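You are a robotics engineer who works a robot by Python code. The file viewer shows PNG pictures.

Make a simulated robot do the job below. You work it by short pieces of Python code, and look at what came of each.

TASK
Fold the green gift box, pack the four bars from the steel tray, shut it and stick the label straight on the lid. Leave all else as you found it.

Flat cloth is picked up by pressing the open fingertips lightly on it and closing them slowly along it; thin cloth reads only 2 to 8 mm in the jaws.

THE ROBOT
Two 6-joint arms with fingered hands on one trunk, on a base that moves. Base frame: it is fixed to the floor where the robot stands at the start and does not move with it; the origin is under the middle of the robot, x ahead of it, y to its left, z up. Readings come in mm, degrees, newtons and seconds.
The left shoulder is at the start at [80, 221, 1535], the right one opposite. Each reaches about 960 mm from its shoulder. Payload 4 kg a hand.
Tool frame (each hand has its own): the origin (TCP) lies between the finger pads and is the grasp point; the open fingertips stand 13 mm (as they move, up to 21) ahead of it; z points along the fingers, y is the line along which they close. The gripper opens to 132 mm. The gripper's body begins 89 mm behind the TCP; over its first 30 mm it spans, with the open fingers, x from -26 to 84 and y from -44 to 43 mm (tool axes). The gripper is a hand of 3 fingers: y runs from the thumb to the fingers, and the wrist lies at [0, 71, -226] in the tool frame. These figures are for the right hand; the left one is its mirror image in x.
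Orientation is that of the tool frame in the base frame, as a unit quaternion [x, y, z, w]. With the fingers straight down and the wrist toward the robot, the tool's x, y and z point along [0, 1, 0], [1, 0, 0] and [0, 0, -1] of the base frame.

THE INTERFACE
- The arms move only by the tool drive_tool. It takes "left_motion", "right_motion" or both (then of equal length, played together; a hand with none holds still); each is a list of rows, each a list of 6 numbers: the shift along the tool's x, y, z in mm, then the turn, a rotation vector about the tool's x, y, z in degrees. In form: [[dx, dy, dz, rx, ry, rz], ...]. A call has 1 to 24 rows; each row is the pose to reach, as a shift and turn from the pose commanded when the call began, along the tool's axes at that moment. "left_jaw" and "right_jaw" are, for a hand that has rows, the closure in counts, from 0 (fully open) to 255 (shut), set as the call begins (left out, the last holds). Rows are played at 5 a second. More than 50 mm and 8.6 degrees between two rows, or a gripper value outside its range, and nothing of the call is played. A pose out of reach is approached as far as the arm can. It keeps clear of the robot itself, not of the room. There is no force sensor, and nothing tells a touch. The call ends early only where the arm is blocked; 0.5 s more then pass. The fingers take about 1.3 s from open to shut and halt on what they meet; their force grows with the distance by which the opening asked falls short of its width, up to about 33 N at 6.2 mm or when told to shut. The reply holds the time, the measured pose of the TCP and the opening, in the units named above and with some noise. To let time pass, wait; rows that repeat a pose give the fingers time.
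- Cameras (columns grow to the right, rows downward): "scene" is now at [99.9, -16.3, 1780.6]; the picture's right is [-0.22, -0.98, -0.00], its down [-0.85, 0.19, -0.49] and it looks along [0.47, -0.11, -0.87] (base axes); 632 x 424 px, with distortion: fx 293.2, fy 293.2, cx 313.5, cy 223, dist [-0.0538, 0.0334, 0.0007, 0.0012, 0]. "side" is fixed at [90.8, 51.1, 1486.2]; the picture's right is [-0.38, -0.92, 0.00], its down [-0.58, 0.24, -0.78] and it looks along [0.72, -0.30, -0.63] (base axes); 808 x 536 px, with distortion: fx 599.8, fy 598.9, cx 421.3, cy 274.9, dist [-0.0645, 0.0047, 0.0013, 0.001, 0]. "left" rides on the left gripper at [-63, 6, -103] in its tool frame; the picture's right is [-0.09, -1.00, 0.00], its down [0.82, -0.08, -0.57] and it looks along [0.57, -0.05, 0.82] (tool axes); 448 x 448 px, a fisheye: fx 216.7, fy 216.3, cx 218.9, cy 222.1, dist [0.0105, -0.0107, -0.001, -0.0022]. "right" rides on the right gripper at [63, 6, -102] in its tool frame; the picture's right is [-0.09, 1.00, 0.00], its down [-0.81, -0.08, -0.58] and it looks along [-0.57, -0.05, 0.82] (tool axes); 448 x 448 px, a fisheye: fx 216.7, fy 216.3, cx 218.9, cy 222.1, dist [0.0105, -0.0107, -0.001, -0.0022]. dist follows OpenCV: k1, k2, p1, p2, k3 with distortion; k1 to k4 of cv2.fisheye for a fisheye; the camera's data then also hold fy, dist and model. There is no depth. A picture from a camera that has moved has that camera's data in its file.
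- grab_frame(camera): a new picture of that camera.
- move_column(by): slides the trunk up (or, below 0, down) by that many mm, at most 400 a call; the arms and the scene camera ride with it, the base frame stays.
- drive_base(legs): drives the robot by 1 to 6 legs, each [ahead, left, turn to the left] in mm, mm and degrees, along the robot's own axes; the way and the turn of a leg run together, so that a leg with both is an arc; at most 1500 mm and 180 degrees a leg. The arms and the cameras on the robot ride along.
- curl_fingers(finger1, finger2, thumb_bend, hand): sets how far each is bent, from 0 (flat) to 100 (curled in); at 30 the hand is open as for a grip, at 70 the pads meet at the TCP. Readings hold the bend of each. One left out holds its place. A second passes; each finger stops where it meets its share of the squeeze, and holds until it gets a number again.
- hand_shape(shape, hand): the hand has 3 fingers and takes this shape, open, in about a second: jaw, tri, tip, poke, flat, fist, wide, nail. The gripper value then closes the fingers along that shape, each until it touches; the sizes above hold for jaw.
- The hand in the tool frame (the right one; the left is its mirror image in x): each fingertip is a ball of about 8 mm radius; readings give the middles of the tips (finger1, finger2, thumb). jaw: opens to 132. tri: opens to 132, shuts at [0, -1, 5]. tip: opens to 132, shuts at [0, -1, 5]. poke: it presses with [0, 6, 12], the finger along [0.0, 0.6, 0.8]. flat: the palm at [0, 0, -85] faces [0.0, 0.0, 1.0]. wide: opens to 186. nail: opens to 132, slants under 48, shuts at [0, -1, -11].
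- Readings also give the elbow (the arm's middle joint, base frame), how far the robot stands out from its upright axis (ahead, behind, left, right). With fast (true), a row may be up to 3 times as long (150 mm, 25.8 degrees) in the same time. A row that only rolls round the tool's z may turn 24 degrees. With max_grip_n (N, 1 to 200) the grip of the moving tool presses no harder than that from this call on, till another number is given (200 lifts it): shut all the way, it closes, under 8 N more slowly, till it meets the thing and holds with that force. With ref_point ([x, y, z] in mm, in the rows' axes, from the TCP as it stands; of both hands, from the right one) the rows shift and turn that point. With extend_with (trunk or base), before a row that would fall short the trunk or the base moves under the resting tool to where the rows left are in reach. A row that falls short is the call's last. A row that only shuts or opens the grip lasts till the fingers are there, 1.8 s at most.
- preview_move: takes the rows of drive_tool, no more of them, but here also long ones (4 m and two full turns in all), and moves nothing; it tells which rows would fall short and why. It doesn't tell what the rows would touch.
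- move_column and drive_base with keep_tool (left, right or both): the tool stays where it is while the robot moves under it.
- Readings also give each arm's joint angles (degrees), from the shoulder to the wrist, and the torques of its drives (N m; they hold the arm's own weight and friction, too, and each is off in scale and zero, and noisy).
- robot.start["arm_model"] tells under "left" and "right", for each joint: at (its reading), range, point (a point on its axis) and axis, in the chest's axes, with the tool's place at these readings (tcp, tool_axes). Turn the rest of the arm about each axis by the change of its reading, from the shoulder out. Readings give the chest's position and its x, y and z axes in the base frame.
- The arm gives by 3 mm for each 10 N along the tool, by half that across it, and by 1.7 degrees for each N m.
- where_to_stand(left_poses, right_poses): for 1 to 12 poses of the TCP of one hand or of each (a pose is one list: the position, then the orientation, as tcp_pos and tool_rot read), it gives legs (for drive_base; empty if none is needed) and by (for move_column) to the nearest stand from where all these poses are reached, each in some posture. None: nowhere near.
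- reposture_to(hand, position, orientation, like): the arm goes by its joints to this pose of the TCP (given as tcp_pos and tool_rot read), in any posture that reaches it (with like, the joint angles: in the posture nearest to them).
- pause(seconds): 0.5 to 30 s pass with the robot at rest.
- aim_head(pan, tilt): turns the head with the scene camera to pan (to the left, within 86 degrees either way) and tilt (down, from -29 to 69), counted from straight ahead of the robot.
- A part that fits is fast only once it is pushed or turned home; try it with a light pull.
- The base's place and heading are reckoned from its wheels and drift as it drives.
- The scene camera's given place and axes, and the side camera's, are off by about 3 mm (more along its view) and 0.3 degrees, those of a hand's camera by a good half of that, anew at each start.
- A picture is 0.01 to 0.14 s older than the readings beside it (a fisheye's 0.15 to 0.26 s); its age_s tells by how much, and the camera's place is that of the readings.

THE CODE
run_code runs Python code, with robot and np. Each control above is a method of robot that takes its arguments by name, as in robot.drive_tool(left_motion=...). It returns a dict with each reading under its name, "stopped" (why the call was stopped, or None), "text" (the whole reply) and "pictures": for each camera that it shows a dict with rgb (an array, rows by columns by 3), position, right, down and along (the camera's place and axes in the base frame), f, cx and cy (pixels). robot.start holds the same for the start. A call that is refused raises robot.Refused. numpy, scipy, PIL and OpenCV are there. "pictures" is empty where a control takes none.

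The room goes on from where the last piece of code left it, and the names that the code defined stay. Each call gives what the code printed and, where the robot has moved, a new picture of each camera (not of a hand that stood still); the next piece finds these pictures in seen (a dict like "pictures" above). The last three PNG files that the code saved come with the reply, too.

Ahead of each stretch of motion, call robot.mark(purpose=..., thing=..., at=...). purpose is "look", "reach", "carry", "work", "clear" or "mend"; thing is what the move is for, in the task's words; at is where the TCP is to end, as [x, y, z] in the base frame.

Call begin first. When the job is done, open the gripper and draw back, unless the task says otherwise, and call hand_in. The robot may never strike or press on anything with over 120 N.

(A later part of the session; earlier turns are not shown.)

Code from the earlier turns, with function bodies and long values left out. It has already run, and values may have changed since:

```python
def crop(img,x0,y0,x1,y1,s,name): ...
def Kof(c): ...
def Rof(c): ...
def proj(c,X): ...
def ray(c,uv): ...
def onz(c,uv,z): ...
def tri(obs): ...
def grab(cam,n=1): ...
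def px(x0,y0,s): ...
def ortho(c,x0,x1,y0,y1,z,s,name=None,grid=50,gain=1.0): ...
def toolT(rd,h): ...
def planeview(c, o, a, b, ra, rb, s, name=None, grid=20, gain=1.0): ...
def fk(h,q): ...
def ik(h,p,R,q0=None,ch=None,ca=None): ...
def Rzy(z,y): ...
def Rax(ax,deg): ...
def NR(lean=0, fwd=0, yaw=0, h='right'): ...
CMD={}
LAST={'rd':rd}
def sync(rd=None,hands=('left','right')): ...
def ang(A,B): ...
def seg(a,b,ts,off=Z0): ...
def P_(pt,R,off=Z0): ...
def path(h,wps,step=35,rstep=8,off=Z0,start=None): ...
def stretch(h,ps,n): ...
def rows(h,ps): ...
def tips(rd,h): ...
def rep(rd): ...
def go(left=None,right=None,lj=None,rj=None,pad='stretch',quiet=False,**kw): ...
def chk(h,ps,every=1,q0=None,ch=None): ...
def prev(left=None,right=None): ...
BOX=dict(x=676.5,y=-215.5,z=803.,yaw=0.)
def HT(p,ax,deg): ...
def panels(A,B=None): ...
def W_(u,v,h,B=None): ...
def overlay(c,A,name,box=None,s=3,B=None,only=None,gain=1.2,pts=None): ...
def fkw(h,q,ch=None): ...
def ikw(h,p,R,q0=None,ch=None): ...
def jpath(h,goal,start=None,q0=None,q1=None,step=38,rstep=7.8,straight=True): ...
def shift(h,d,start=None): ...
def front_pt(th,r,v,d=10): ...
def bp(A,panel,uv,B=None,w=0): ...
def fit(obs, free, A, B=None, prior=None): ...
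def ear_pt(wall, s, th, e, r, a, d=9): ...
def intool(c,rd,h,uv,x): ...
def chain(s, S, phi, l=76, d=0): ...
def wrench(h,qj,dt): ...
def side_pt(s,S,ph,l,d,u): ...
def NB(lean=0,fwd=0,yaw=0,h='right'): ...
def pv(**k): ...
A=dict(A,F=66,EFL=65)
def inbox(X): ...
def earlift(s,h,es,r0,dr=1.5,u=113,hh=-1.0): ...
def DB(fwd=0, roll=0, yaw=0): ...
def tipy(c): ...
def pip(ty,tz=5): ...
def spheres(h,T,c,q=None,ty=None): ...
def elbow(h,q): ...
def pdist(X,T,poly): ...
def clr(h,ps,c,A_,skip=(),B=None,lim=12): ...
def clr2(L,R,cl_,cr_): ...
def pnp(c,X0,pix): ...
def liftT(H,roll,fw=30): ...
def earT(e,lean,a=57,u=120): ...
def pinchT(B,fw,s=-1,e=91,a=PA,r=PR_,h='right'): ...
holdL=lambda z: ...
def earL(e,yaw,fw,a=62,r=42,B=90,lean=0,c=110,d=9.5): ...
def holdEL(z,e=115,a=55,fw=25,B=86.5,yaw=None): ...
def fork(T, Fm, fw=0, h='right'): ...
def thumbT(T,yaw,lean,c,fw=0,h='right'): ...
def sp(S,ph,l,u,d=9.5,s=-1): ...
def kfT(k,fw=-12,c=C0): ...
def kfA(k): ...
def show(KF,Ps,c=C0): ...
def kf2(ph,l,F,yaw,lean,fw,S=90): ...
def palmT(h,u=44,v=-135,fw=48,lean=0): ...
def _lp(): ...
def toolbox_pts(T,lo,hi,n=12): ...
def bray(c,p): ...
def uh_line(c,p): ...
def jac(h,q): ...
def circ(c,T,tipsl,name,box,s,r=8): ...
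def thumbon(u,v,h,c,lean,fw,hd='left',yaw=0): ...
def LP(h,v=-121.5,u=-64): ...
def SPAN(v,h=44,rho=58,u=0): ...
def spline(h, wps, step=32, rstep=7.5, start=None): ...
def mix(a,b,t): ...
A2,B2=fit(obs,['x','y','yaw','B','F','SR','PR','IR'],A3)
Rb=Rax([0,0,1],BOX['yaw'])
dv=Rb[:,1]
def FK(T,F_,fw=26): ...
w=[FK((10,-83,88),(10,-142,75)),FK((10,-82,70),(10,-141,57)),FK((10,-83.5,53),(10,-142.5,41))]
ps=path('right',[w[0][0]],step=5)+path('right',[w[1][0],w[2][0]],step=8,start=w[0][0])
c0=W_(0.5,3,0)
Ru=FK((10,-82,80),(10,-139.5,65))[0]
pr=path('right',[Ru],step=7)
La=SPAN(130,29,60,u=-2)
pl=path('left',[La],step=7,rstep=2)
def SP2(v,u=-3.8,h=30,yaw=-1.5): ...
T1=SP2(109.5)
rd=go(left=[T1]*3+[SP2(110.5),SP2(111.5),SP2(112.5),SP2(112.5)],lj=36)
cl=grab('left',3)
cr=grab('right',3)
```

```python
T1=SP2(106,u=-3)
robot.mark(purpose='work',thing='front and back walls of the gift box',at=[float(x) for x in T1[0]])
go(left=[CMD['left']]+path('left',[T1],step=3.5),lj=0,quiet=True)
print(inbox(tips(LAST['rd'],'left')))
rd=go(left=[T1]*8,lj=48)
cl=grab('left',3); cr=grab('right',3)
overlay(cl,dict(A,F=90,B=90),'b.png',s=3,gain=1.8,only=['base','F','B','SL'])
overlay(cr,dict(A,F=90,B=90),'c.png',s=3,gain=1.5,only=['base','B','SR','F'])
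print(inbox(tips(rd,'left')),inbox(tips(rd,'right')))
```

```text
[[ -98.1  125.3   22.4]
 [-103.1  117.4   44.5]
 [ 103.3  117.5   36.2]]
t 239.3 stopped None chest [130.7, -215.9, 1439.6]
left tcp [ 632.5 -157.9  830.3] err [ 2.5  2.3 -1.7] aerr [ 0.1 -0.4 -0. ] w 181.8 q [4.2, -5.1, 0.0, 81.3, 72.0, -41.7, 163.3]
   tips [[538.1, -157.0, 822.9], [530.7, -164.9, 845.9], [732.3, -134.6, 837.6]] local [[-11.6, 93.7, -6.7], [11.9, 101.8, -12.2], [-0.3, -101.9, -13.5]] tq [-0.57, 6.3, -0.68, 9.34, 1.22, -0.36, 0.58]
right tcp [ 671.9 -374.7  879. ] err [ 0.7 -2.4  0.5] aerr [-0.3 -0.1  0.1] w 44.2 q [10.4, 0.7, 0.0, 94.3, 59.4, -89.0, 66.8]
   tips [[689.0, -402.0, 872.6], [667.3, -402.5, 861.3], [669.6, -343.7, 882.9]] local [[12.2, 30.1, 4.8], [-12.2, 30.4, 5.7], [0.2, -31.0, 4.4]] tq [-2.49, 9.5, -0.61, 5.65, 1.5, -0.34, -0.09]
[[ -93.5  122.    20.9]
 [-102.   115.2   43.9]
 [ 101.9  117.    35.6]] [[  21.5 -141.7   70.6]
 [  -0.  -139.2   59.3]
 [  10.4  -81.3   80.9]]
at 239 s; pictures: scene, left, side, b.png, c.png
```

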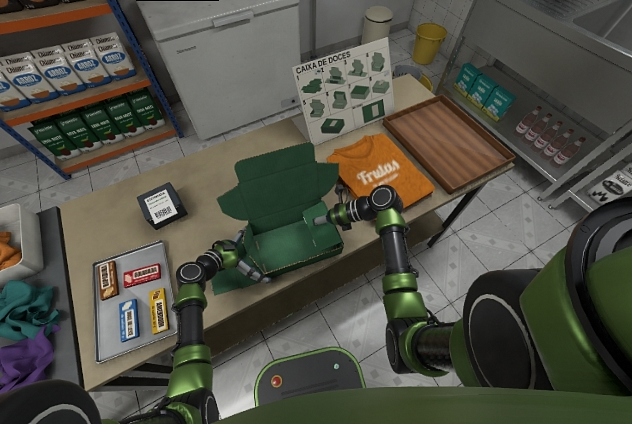

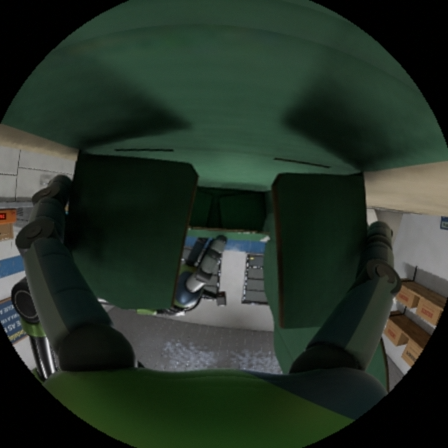

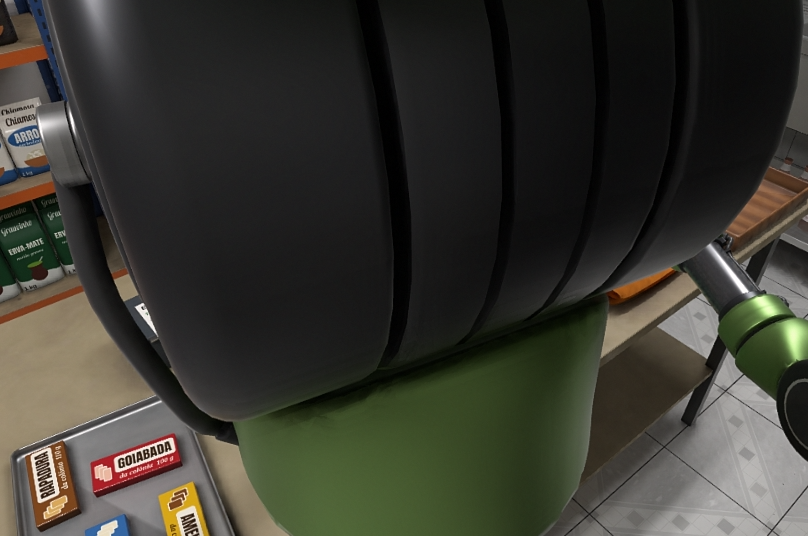

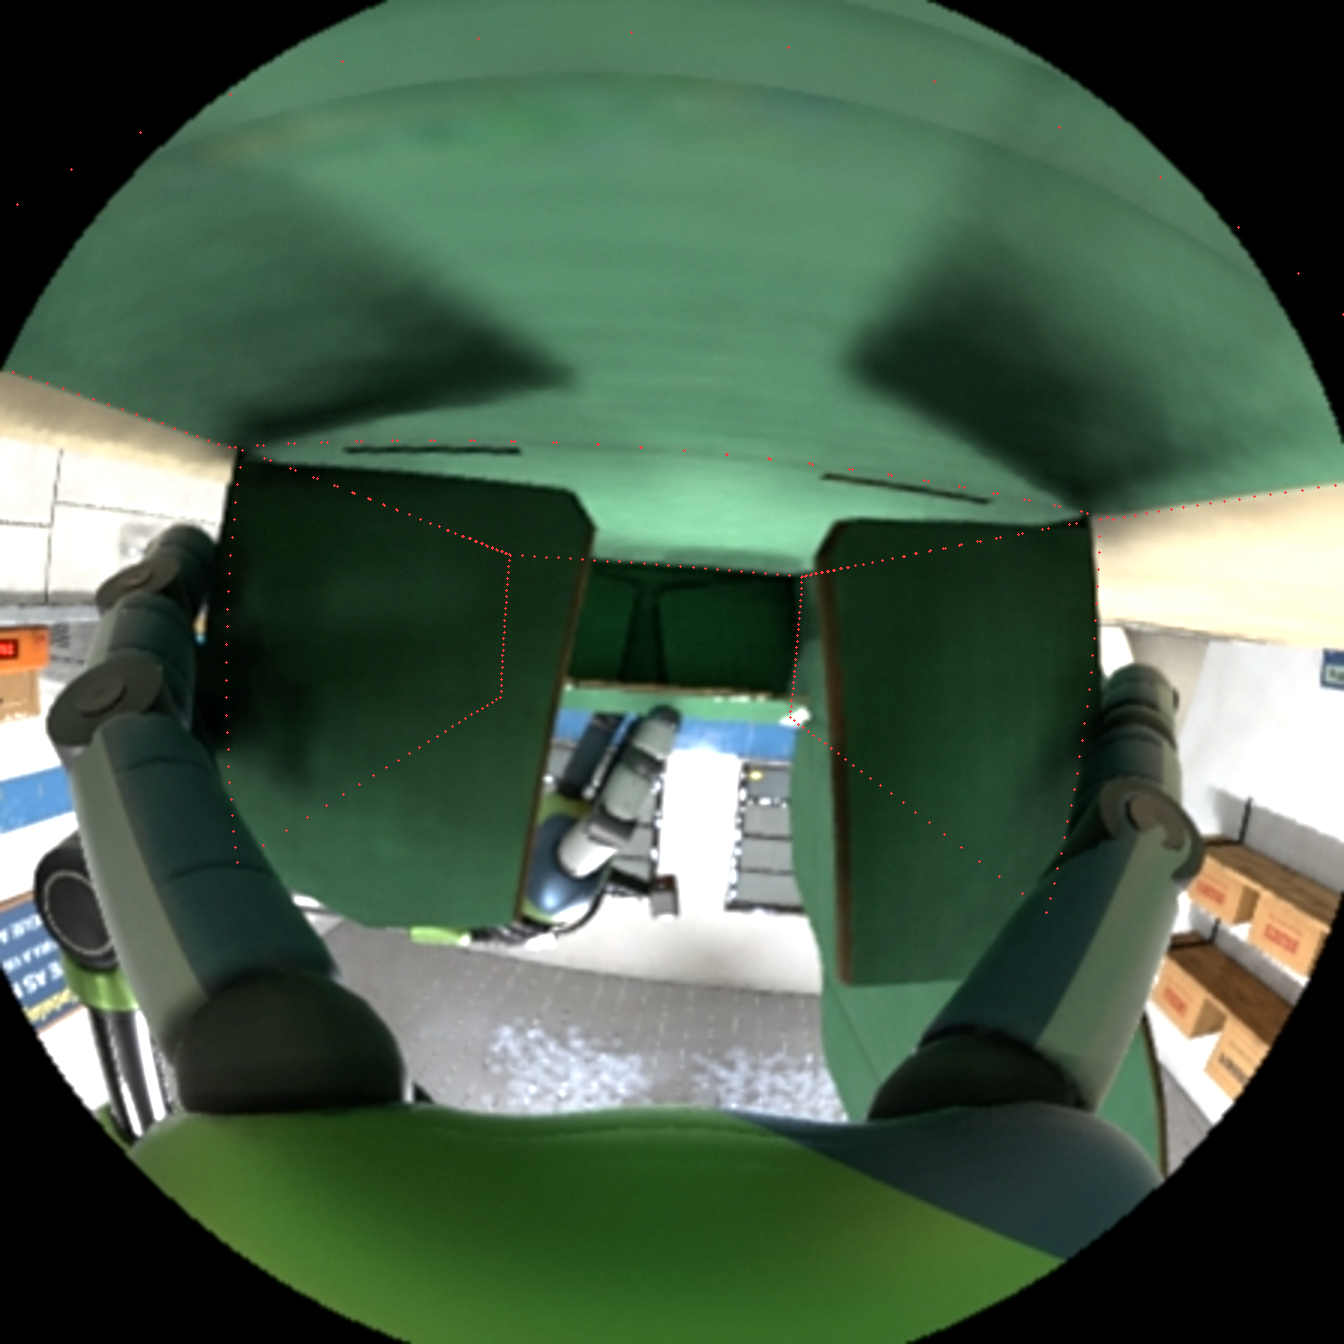

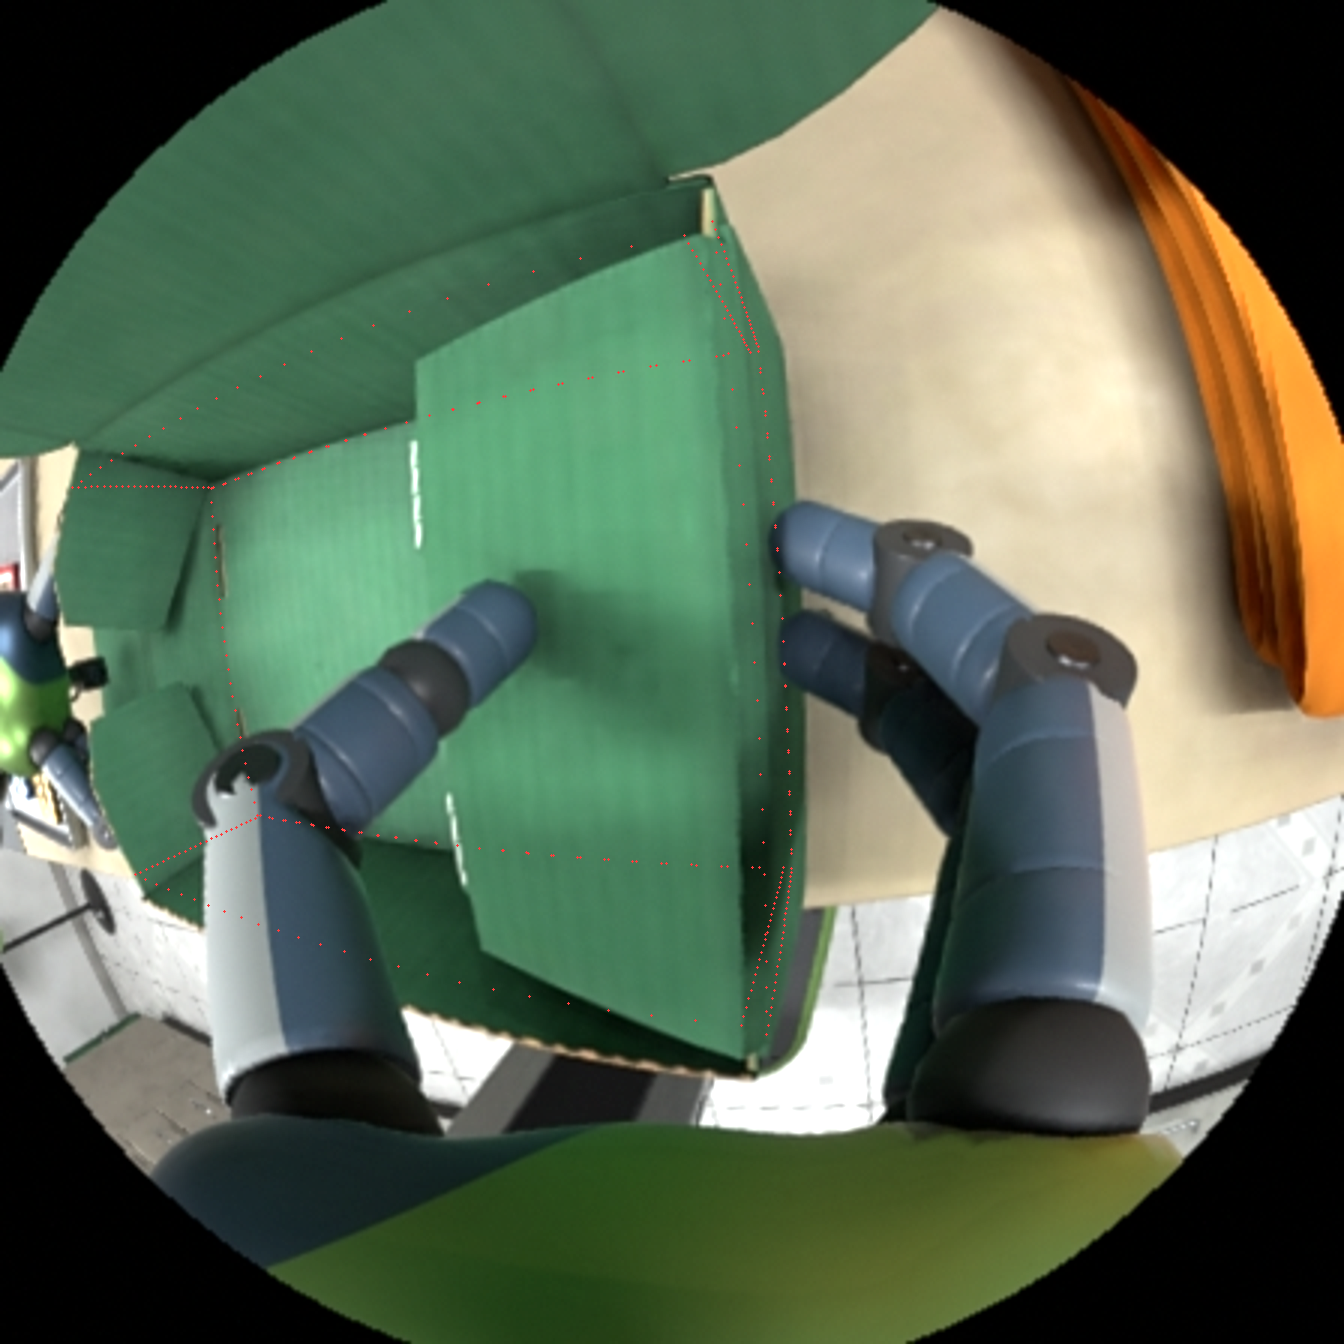

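```python
ps=path('left',[SP2(112,u=-3)],step=1.5)
rd=go(left=ps+[ps[-1]]*4,lj=40)
cl=grab('left',3); cr=grab('right',3)
overlay(cl,dict(A,F=90,B=90),'b.png',s=3,gain=1.8,only=['base','F','B','SL'])
overlay(cr,dict(A,F=90,B=90),'c.png',s=3,gain=1.5,only=['base','B','SR','F'])
print(inbox(tips(rd,'left')),inbox(tips(rd,'right')),rd['left_bend'])
```

```text
t 241.5 stopped None chest [130.7, -215.8, 1439.6]
left tcp [ 630.7 -152.2  830. ] err [ 1.6  2.  -2. ] aerr [ 0.2 -0.2 -0.1] w 176.4 q [5.1, -5.2, 0.0, 81.5, 71.7, -42.5, 163.3]
   tips [[539.8, -151.6, 822.8], [534.1, -161.4, 844.1], [728.1, -130.2, 835.9]] local [[-11.4, 90.3, -5.9], [11.6, 97.0, -8.8], [-0.7, -99.3, -12.2]] tq [0.16, 5.64, -0.69, 8.27, 0.74, -0.48, 0.34]
right tcp [ 670.2 -375.2  877.5] err [-1.  -2.9 -1. ] aerr [ 0.  -0.   0.2] w 43.1 q [10.3, 0.7, 0.0, 94.3, 59.5, -88.9, 66.8]
   tips [[686.4, -401.1, 871.1], [665.7, -402.1, 860.6], [667.9, -345.9, 881.8]] local [[11.5, 28.7, 4.6], [-11.8, 29.4, 5.1], [0.3, -29.5, 3.8]] tq [-1.4, 10.73, -0.26, 6.36, 1.04, 0.08, -0.18]
[[-91.1 127.1  20.8]
 [-98.1 118.3  42.1]
 [ 98.4 121.9  33.9]] [[  19.1 -140.5   69.1]
 [  -1.6 -138.6   58.6]
 [   8.5  -83.2   79.8]] [14.0, 8.0, 28.0]
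at 242 s; pictures: scene, left, side, b.png, c.png
```

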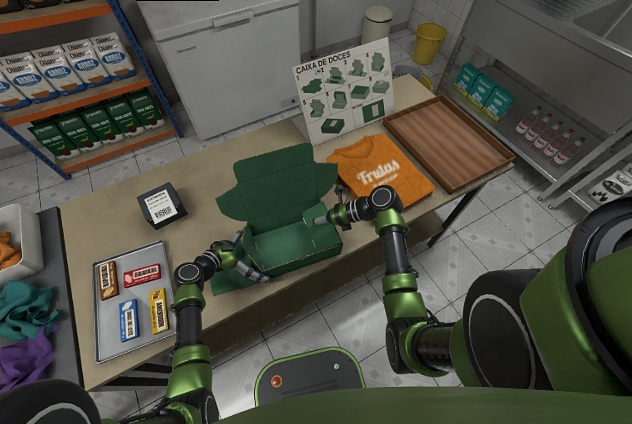

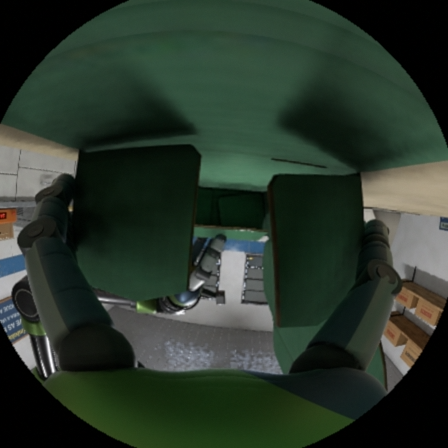

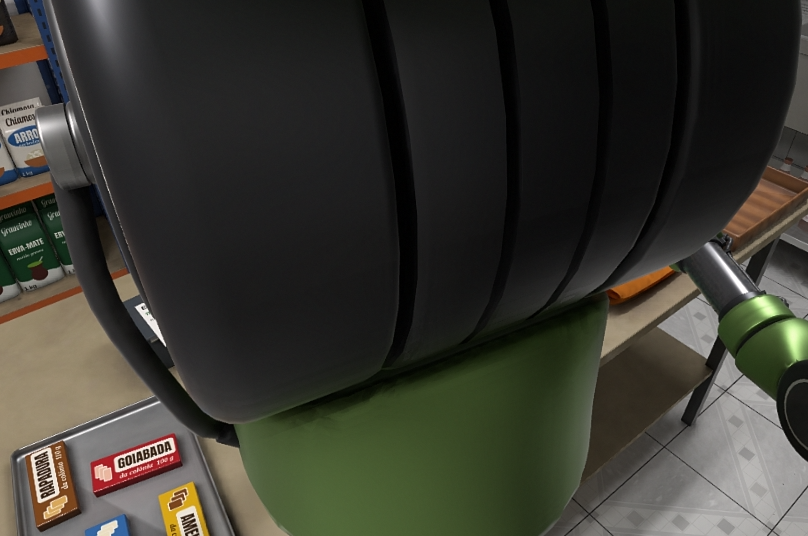

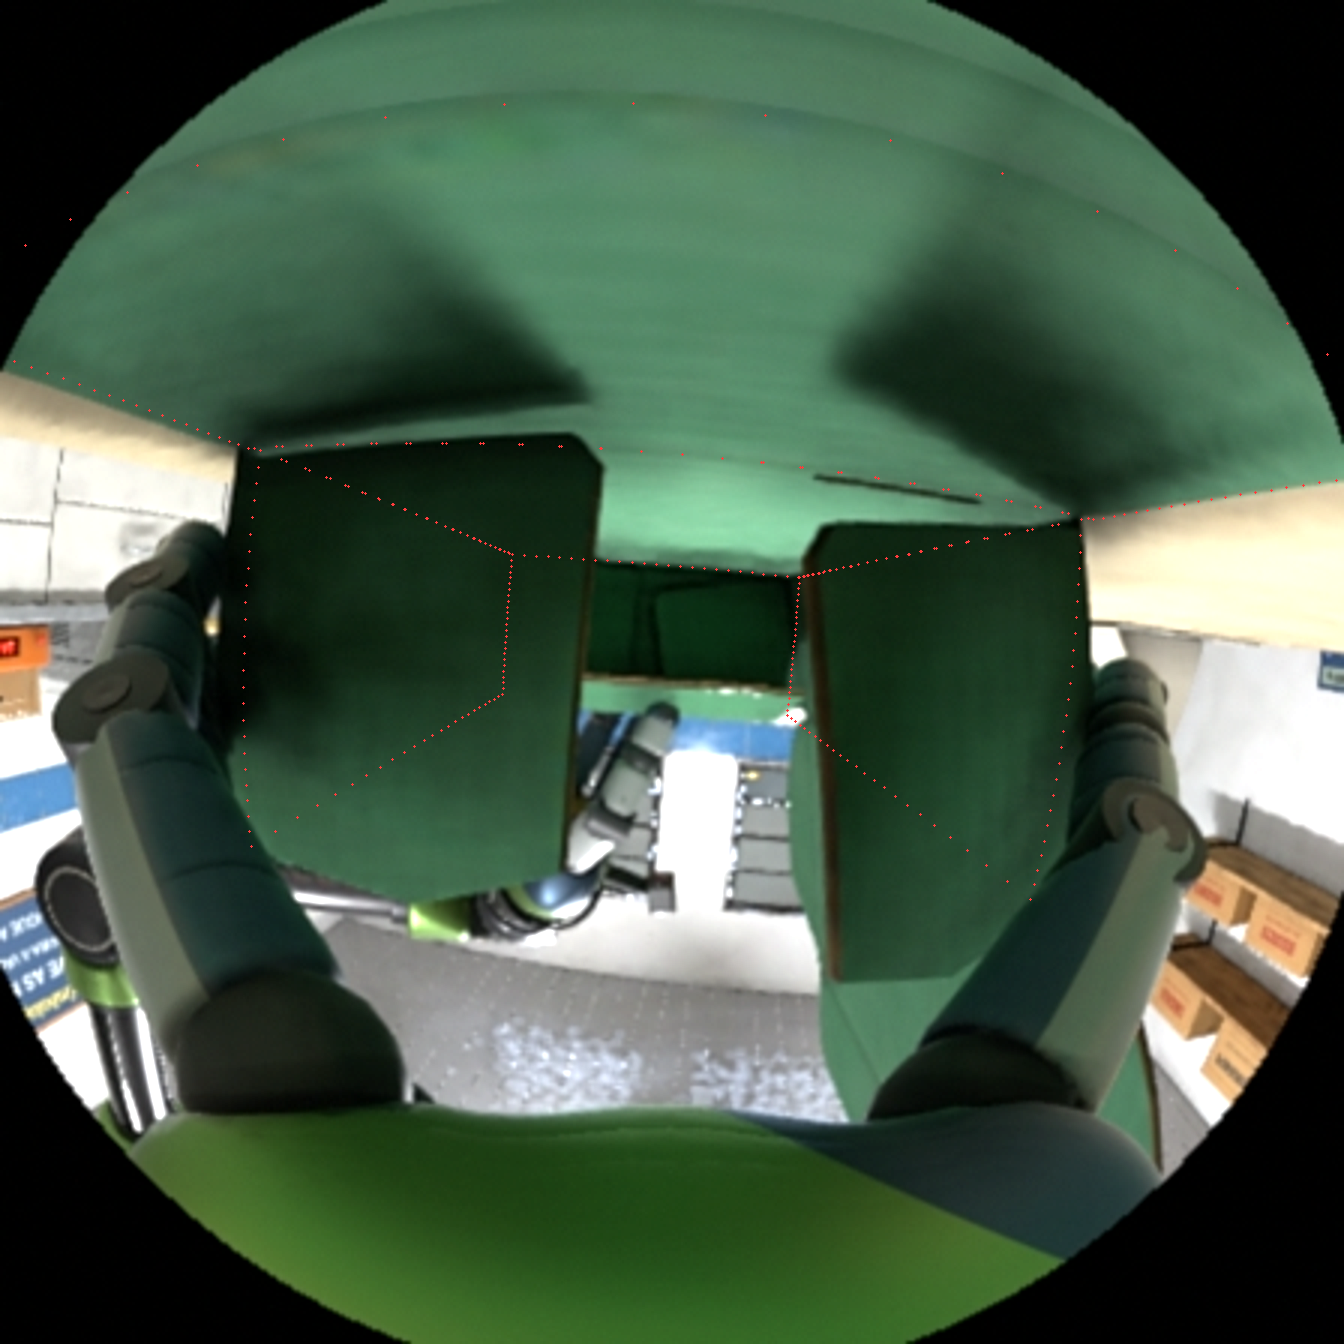

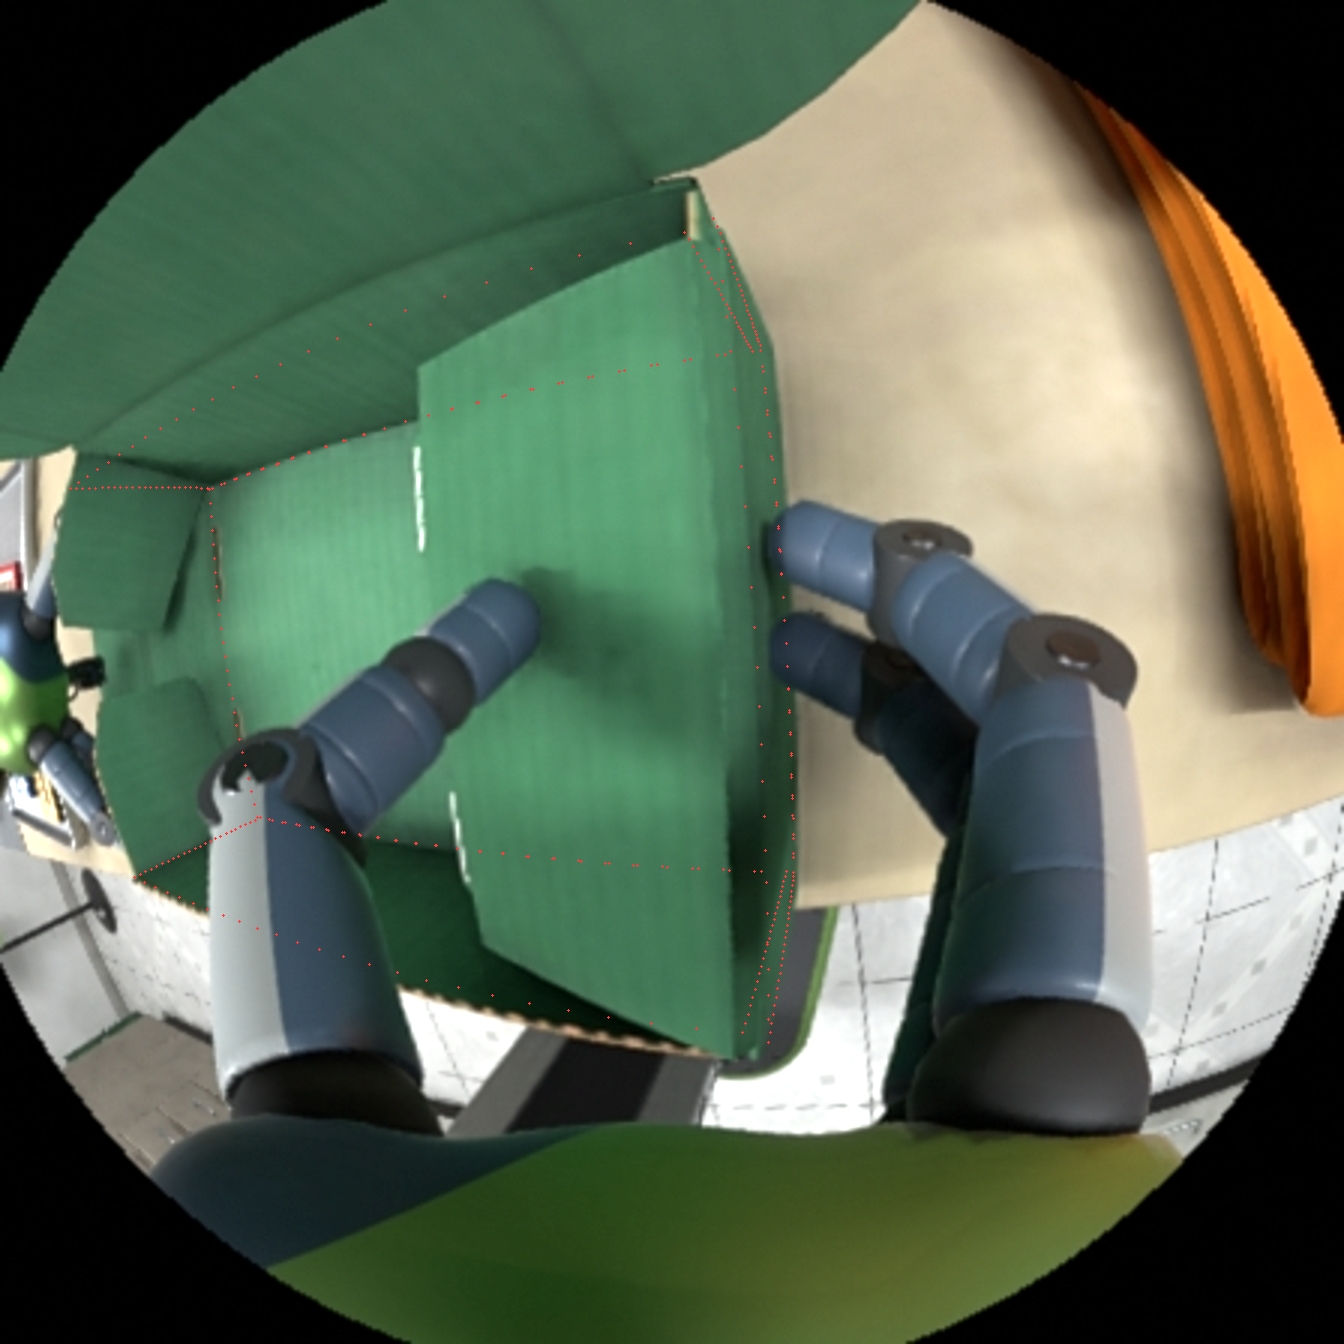

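```python
circ(cl,toolT(LAST['rd'],'left'),LAST['rd']['left_fingertips'],'a.png',(320,160,440,300),8)
circ(cl,toolT(LAST['rd'],'left'),LAST['rd']['left_fingertips'],'b.png',(0,140,120,280),8)
cs=grab('scene',8)
overlay(cs,None,'c.png',box=(195,205,295,295),s=12,gain=2.0)
```

```text
at 242 s; pictures: a.png, b.png, c.png
```

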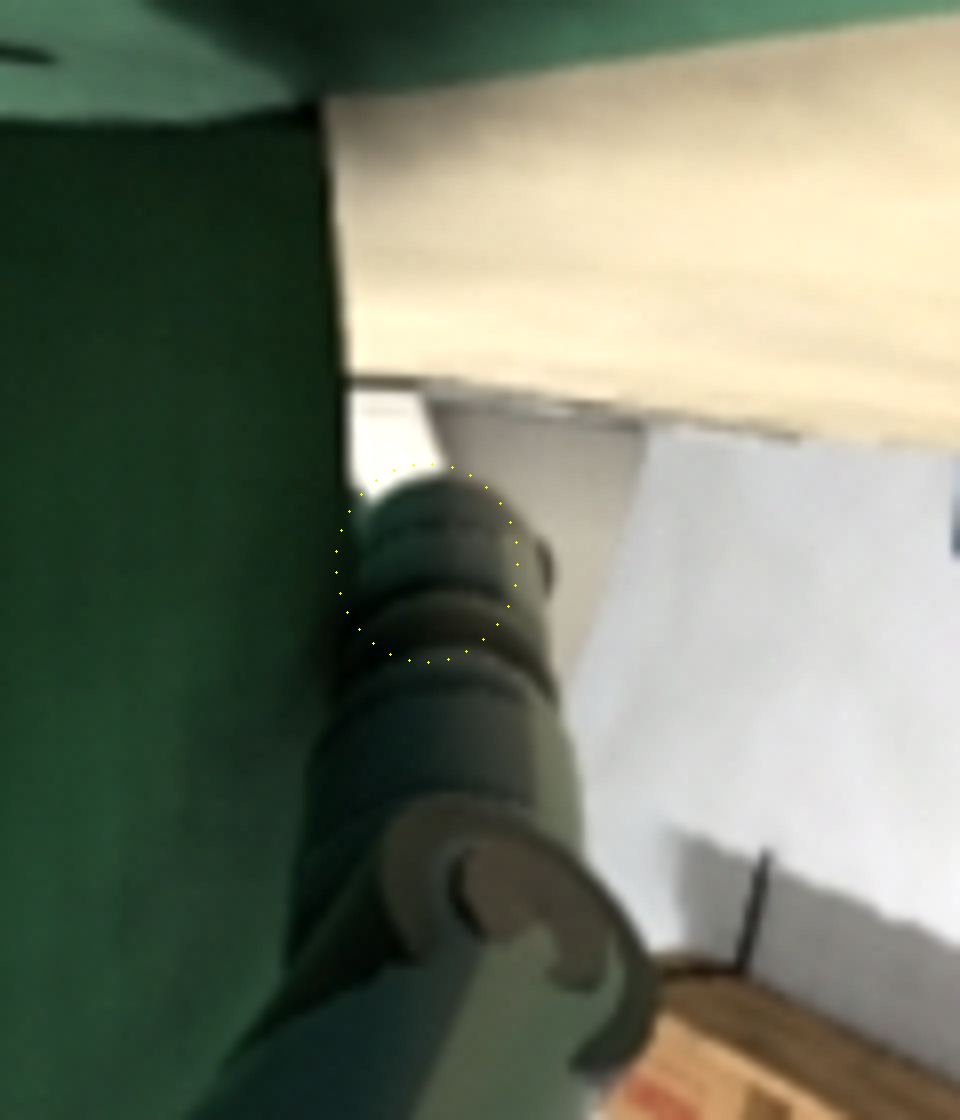

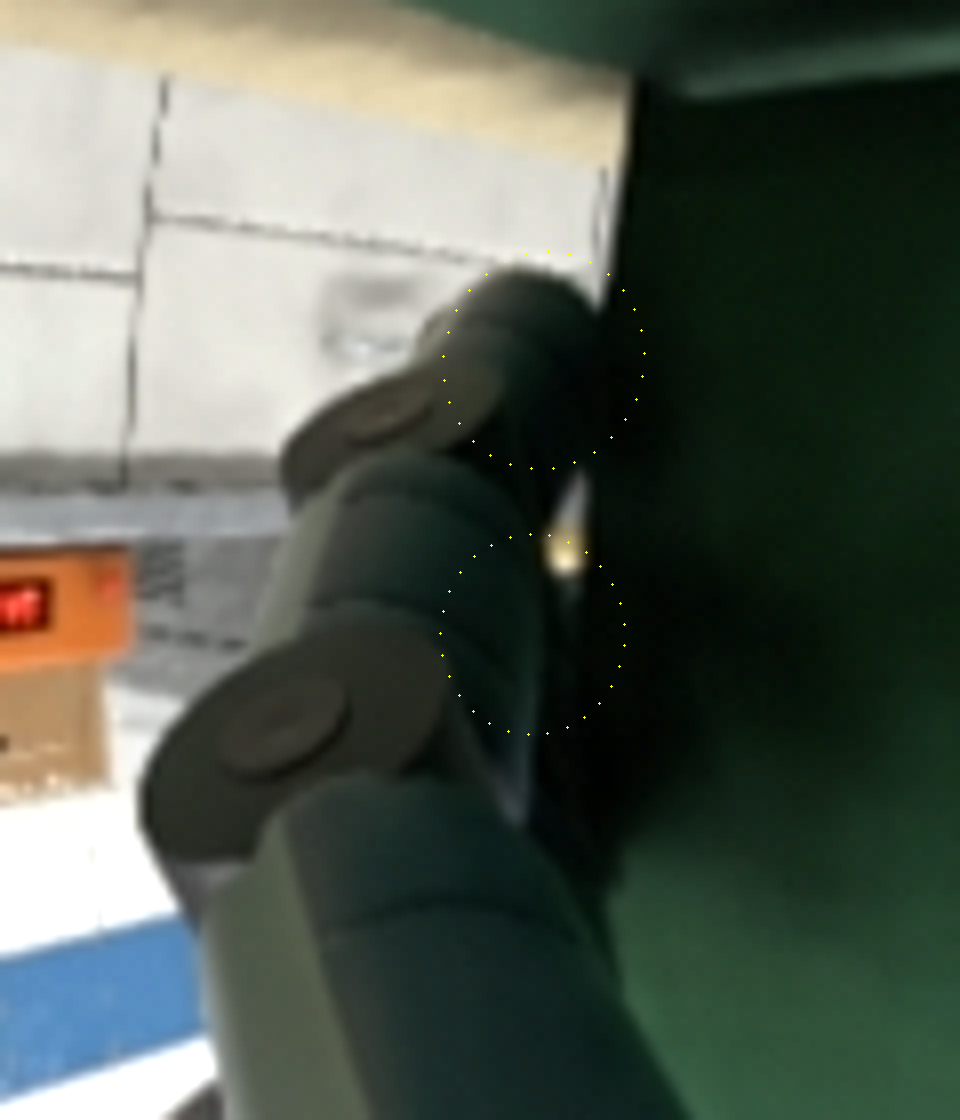

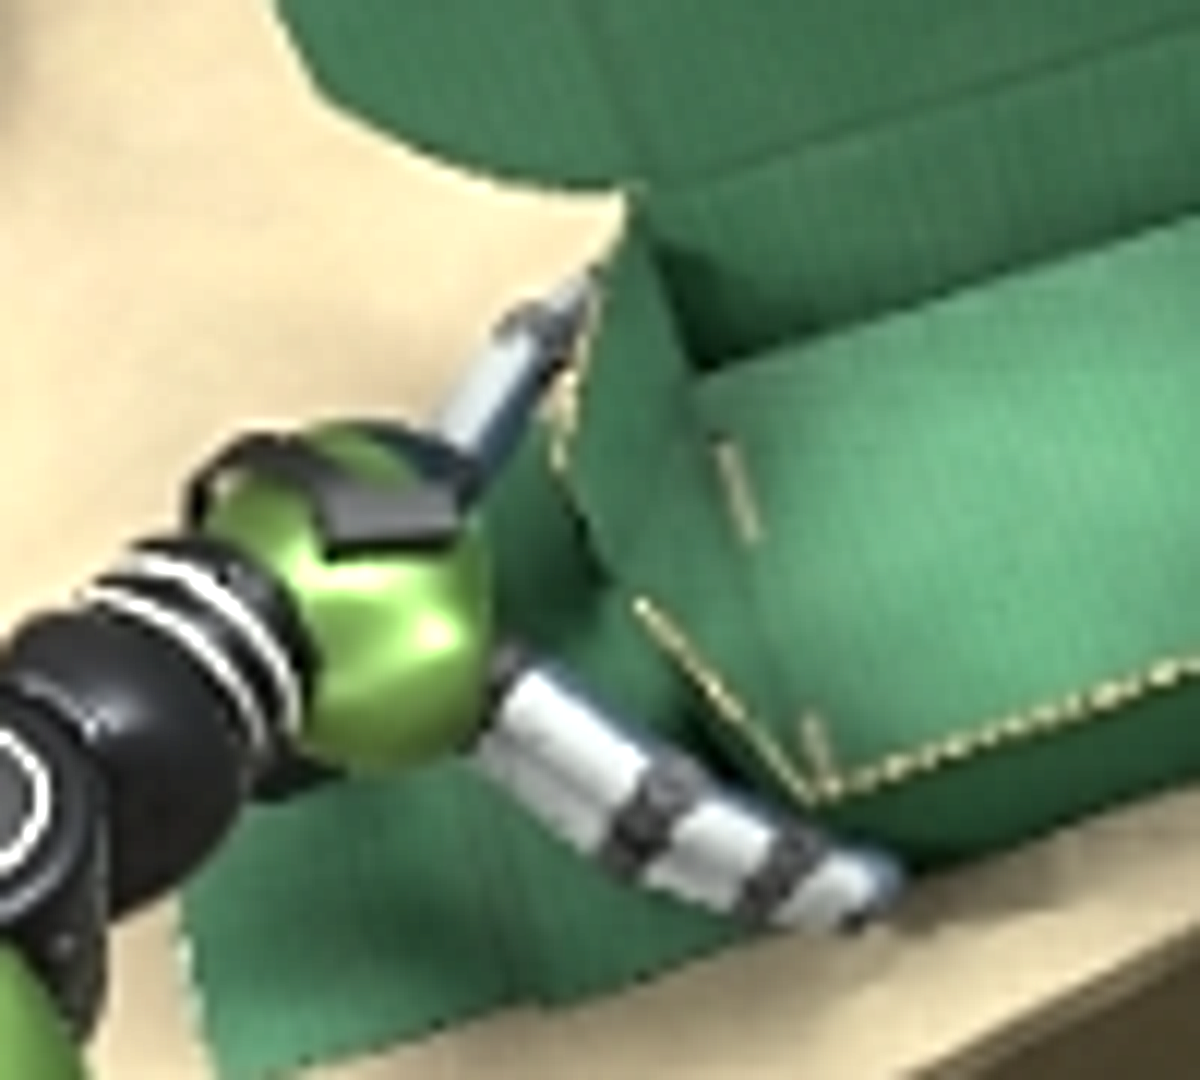

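```python
Ru2=FK((10,-84,89),(10,-139.5,65))[0]
pr=path('right',[Ru2],step=3,rstep=3)
go(right=pr,quiet=True)
ps=path('left',[SP2(114,u=-3.5)],step=1)
rd=go(left=[CMD['left']]*2+ps+[ps[-1]]*3,lj=47)
cl=grab('left',3); cr=grab('right',3)
overlay(cl,dict(A,F=90,B=90),'b.png',s=3,gain=1.8,only=['base','F','B','SL'])
overlay(cr,dict(A,F=90,B=90),'c.png',s=3,gain=1.5,only=['base','B','SR','F'])
print(inbox(tips(rd,'left')),inbox(tips(rd,'right')),rd['left_bend'])
```

```text
t 245.0 stopped None chest [130.9, -216.0, 1439.5]
left tcp [ 630.1 -151.1  831.5] err [ 1.7  1.2 -0.5] aerr [ 0.2 -0.2 -0.1] w 174.5 q [5.4, -5.2, 0.0, 81.5, 71.7, -42.9, 163.3]
   tips [[539.6, -151.2, 823.3], [536.2, -161.2, 846.3], [727.4, -130.3, 837.7]] local [[-11.9, 90.0, -4.8], [12.8, 94.4, -8.1], [0.2, -99.0, -11.3]] tq [0.47, 5.87, -0.61, 9.57, 1.15, -0.4, 0.4]
right tcp [ 669.3 -376.8  882.8] err [-2.1 -3.   0. ] aerr [ 0.1 -0.3  0.1] w 43.7 q [14.2, 2.2, 0.0, 89.9, 68.0, -91.9, 65.3]
   tips [[685.4, -401.5, 872.3], [663.9, -400.7, 862.2], [666.4, -347.2, 892.0]] local [[11.5, 28.7, 4.6], [-12.2, 29.2, 4.9], [-0.2, -30.9, 3.6]] tq [-1.43, 10.53, -0.48, 6.25, 1.24, -0.11, -0.16]
[[-91.3 127.6  21.3]
 [-96.  118.1  44.3]
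 [ 97.6 121.9  35.7]] [[  18.  -140.7   70.3]
 [  -3.2 -137.    60.2]
 [   6.8  -84.3   90. ]] [15.0, 10.0, 30.0]
at 245 s; pictures: scene, right, side, b.png, c.png
```

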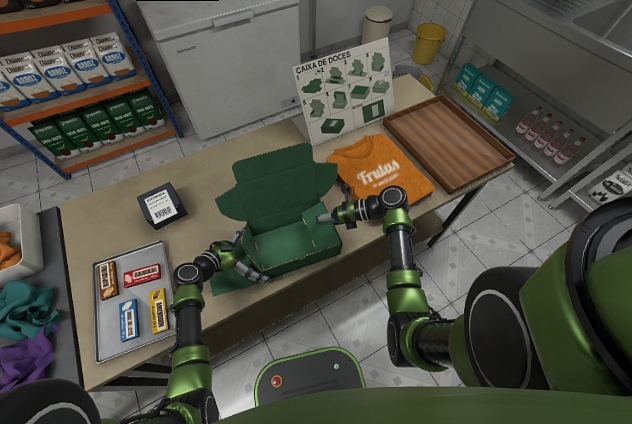

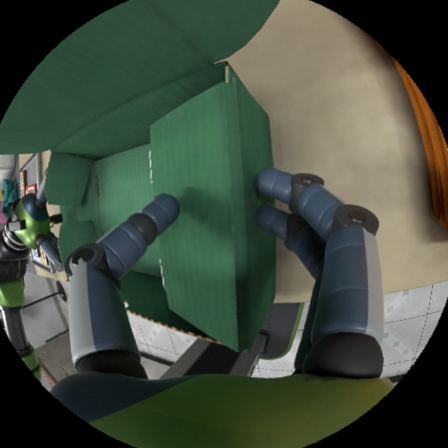

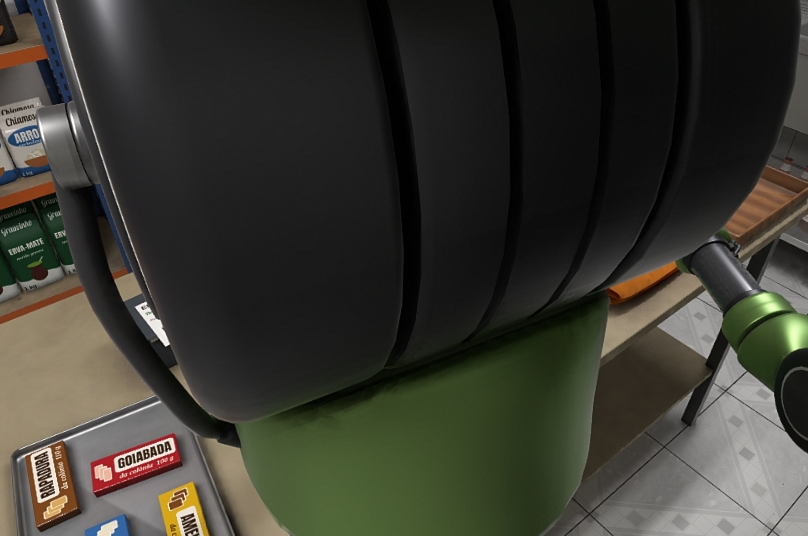

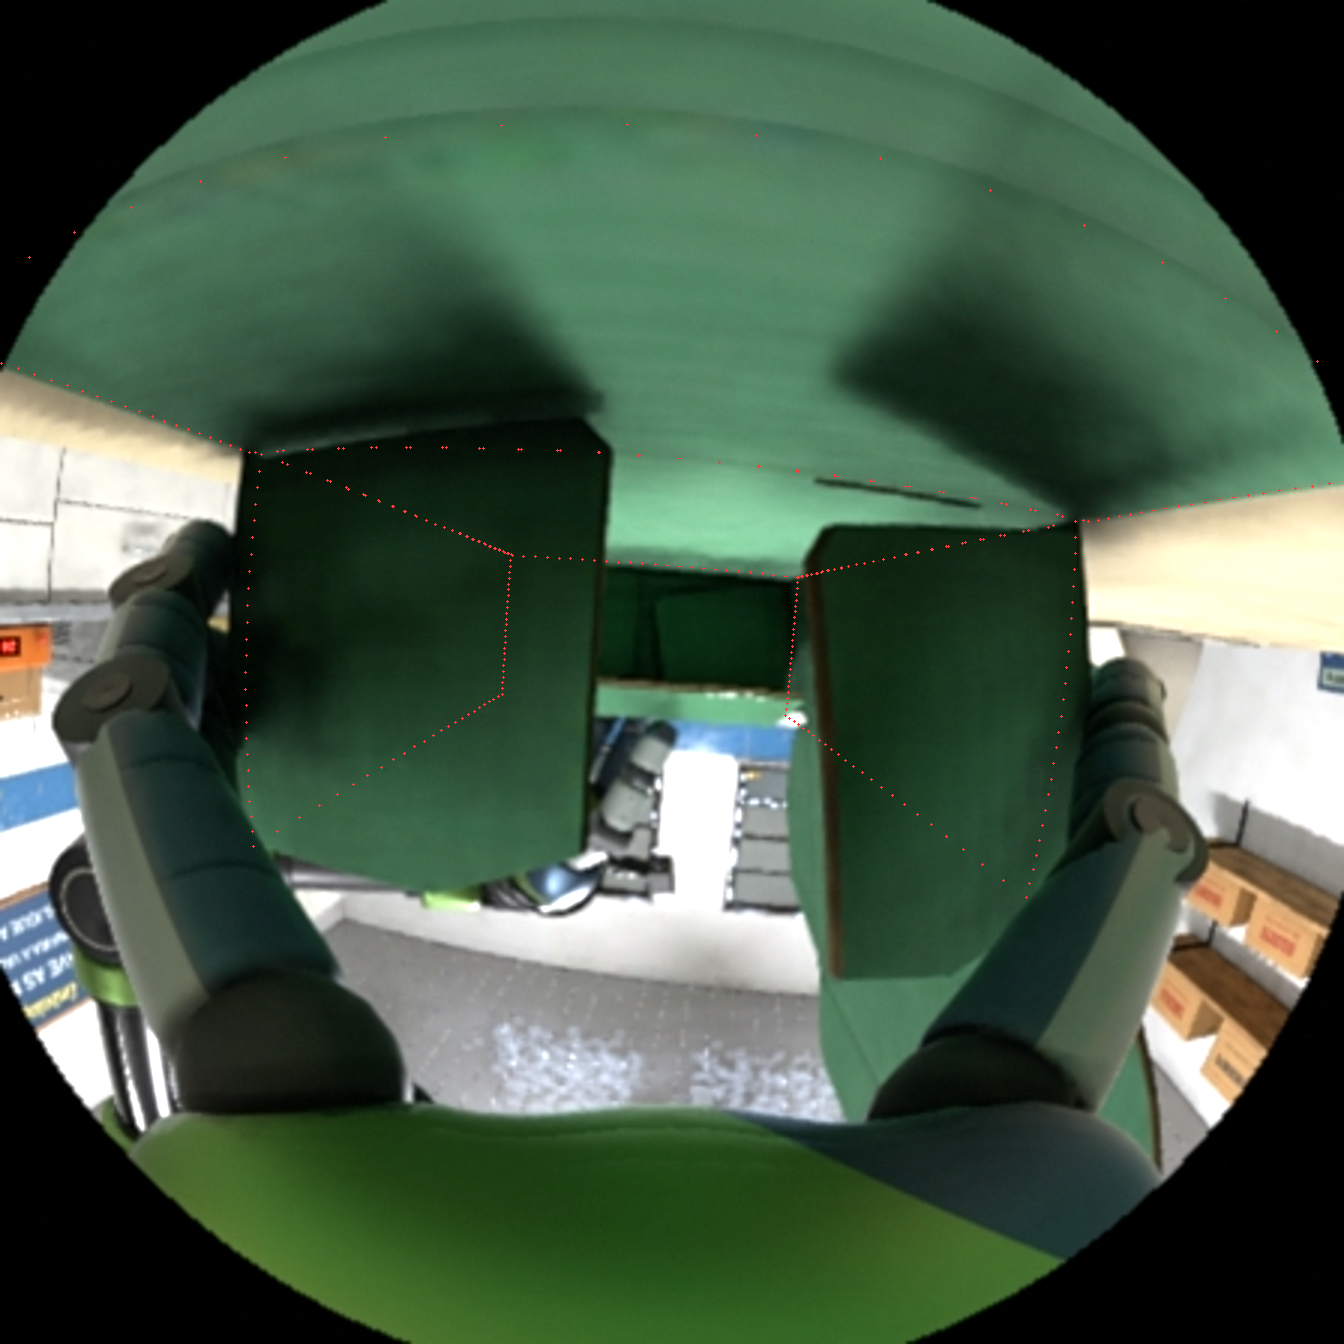

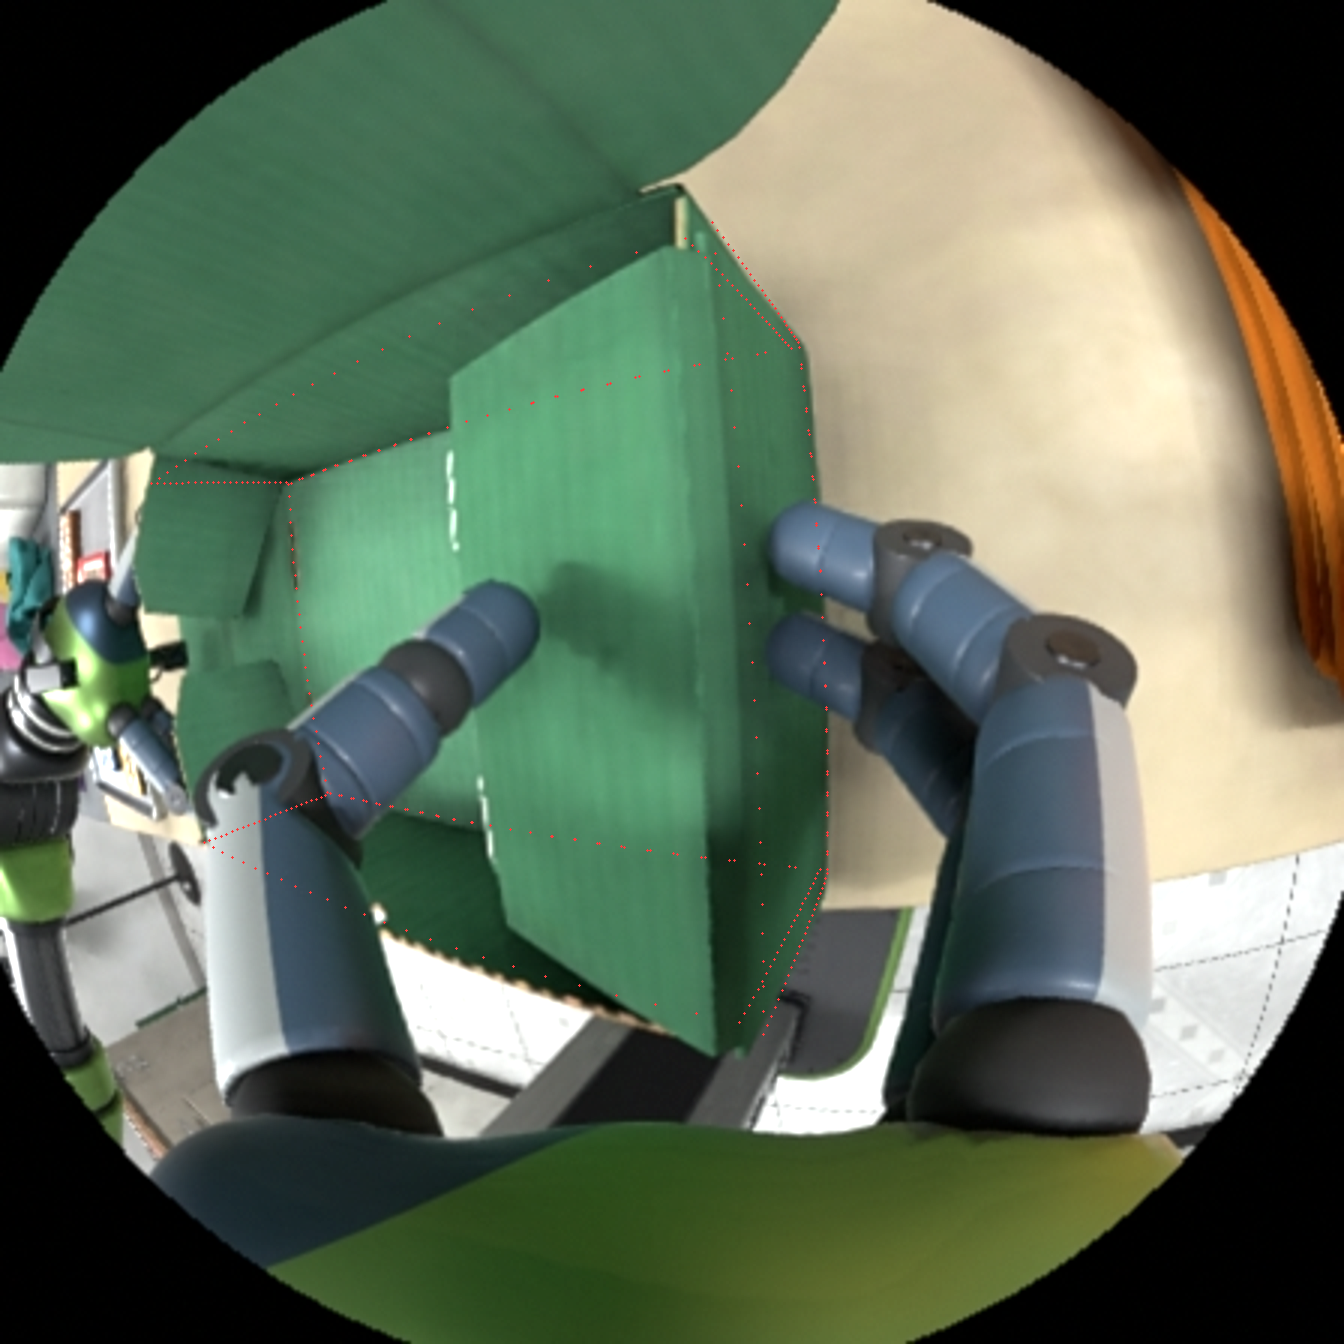

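```python
def SP3(v,u=-1.5,h=38,pit=6.8,yaw=-1.2): return (W_(u,v,h),Rax(dv,-pit)@Rax([0,0,1],yaw)@DB(0,-60,0)@Rax([0,0,1],180))
T1=SP3(111.5)
print(inbox(T1[0]+np.array([[-12.3,101.7,-12.1],[11.3,99.9,-11.3],[.3,-101.3,-13.5]])@T1[1].T+[1.7,1.5,-1]))
ps=path('left',[T1],step=3,rstep=2.3)
chk('left',ps)
robot.mark(purpose='mend',thing='front and back walls of the gift box',at=[float(x) for x in T1[0]])
rd=go(left=[CMD['left']]*2+ps,lj=0)
cl=grab('left',3)
overlay(cl,dict(A,F=78,B=78),'b.png',s=3,gain=1.8,only=['base','F','B','SL'])
print(inbox(tips(rd,'left')))
```

```text
[[ -99.7  131.5   20.4]
 [-100.5  119.    40.5]
 [ 100.4  122.2   56. ]]
left 3 rows; worst 0.0 qmin [  4.6  -6.6   0.   81.7  73.7 -41.8 153.9] qmax [  5.   -5.5   0.   82.7  78.6 -40.1 160.6] end [  4.6  -6.6   0.   82.7  78.6 -40.1 153.9]
t 247.2 stopped None chest [130.6, -215.8, 1439.6]
left tcp [ 633.5 -152.2  839.5] err [ 2.8  2.3 -0.5] aerr [ 0.   0.4 -0.1] w 183.0 q [5.0, -6.6, 0.0, 82.8, 78.5, -40.6, 154.1]
   tips [[537.9, -149.2, 823.0], [531.4, -159.7, 844.9], [732.6, -127.7, 858.8]] local [[-12.1, 95.9, -9.3], [12.3, 101.0, -12.3], [0.3, -102.8, -15.0]] tq [-0.8, 5.74, -0.83, 10.33, 1.11, -0.4, 0.35]
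right tcp [ 669.1 -377.1  883.2] err [-2.3 -3.3  0.4] aerr [-0.1 -0.3  0.1] w 44.5 q [14.2, 2.2, 0.0, 90.0, 68.0, -92.0, 65.4]
   tips [[685.2, -401.8, 872.8], [665.0, -402.2, 862.4], [666.2, -347.5, 892.4]] local [[11.5, 28.7, 4.6], [-11.1, 30.5, 5.1], [-0.2, -30.9, 3.6]] tq [-1.99, 10.69, -0.63, 5.45, 1.13, -0.11, -0.11]
[[ -92.7  129.8   21. ]
 [-100.5  120.2   42.9]
 [ 103.2  123.8   56.8]]
at 247 s; pictures: scene, left, side, b.png
```

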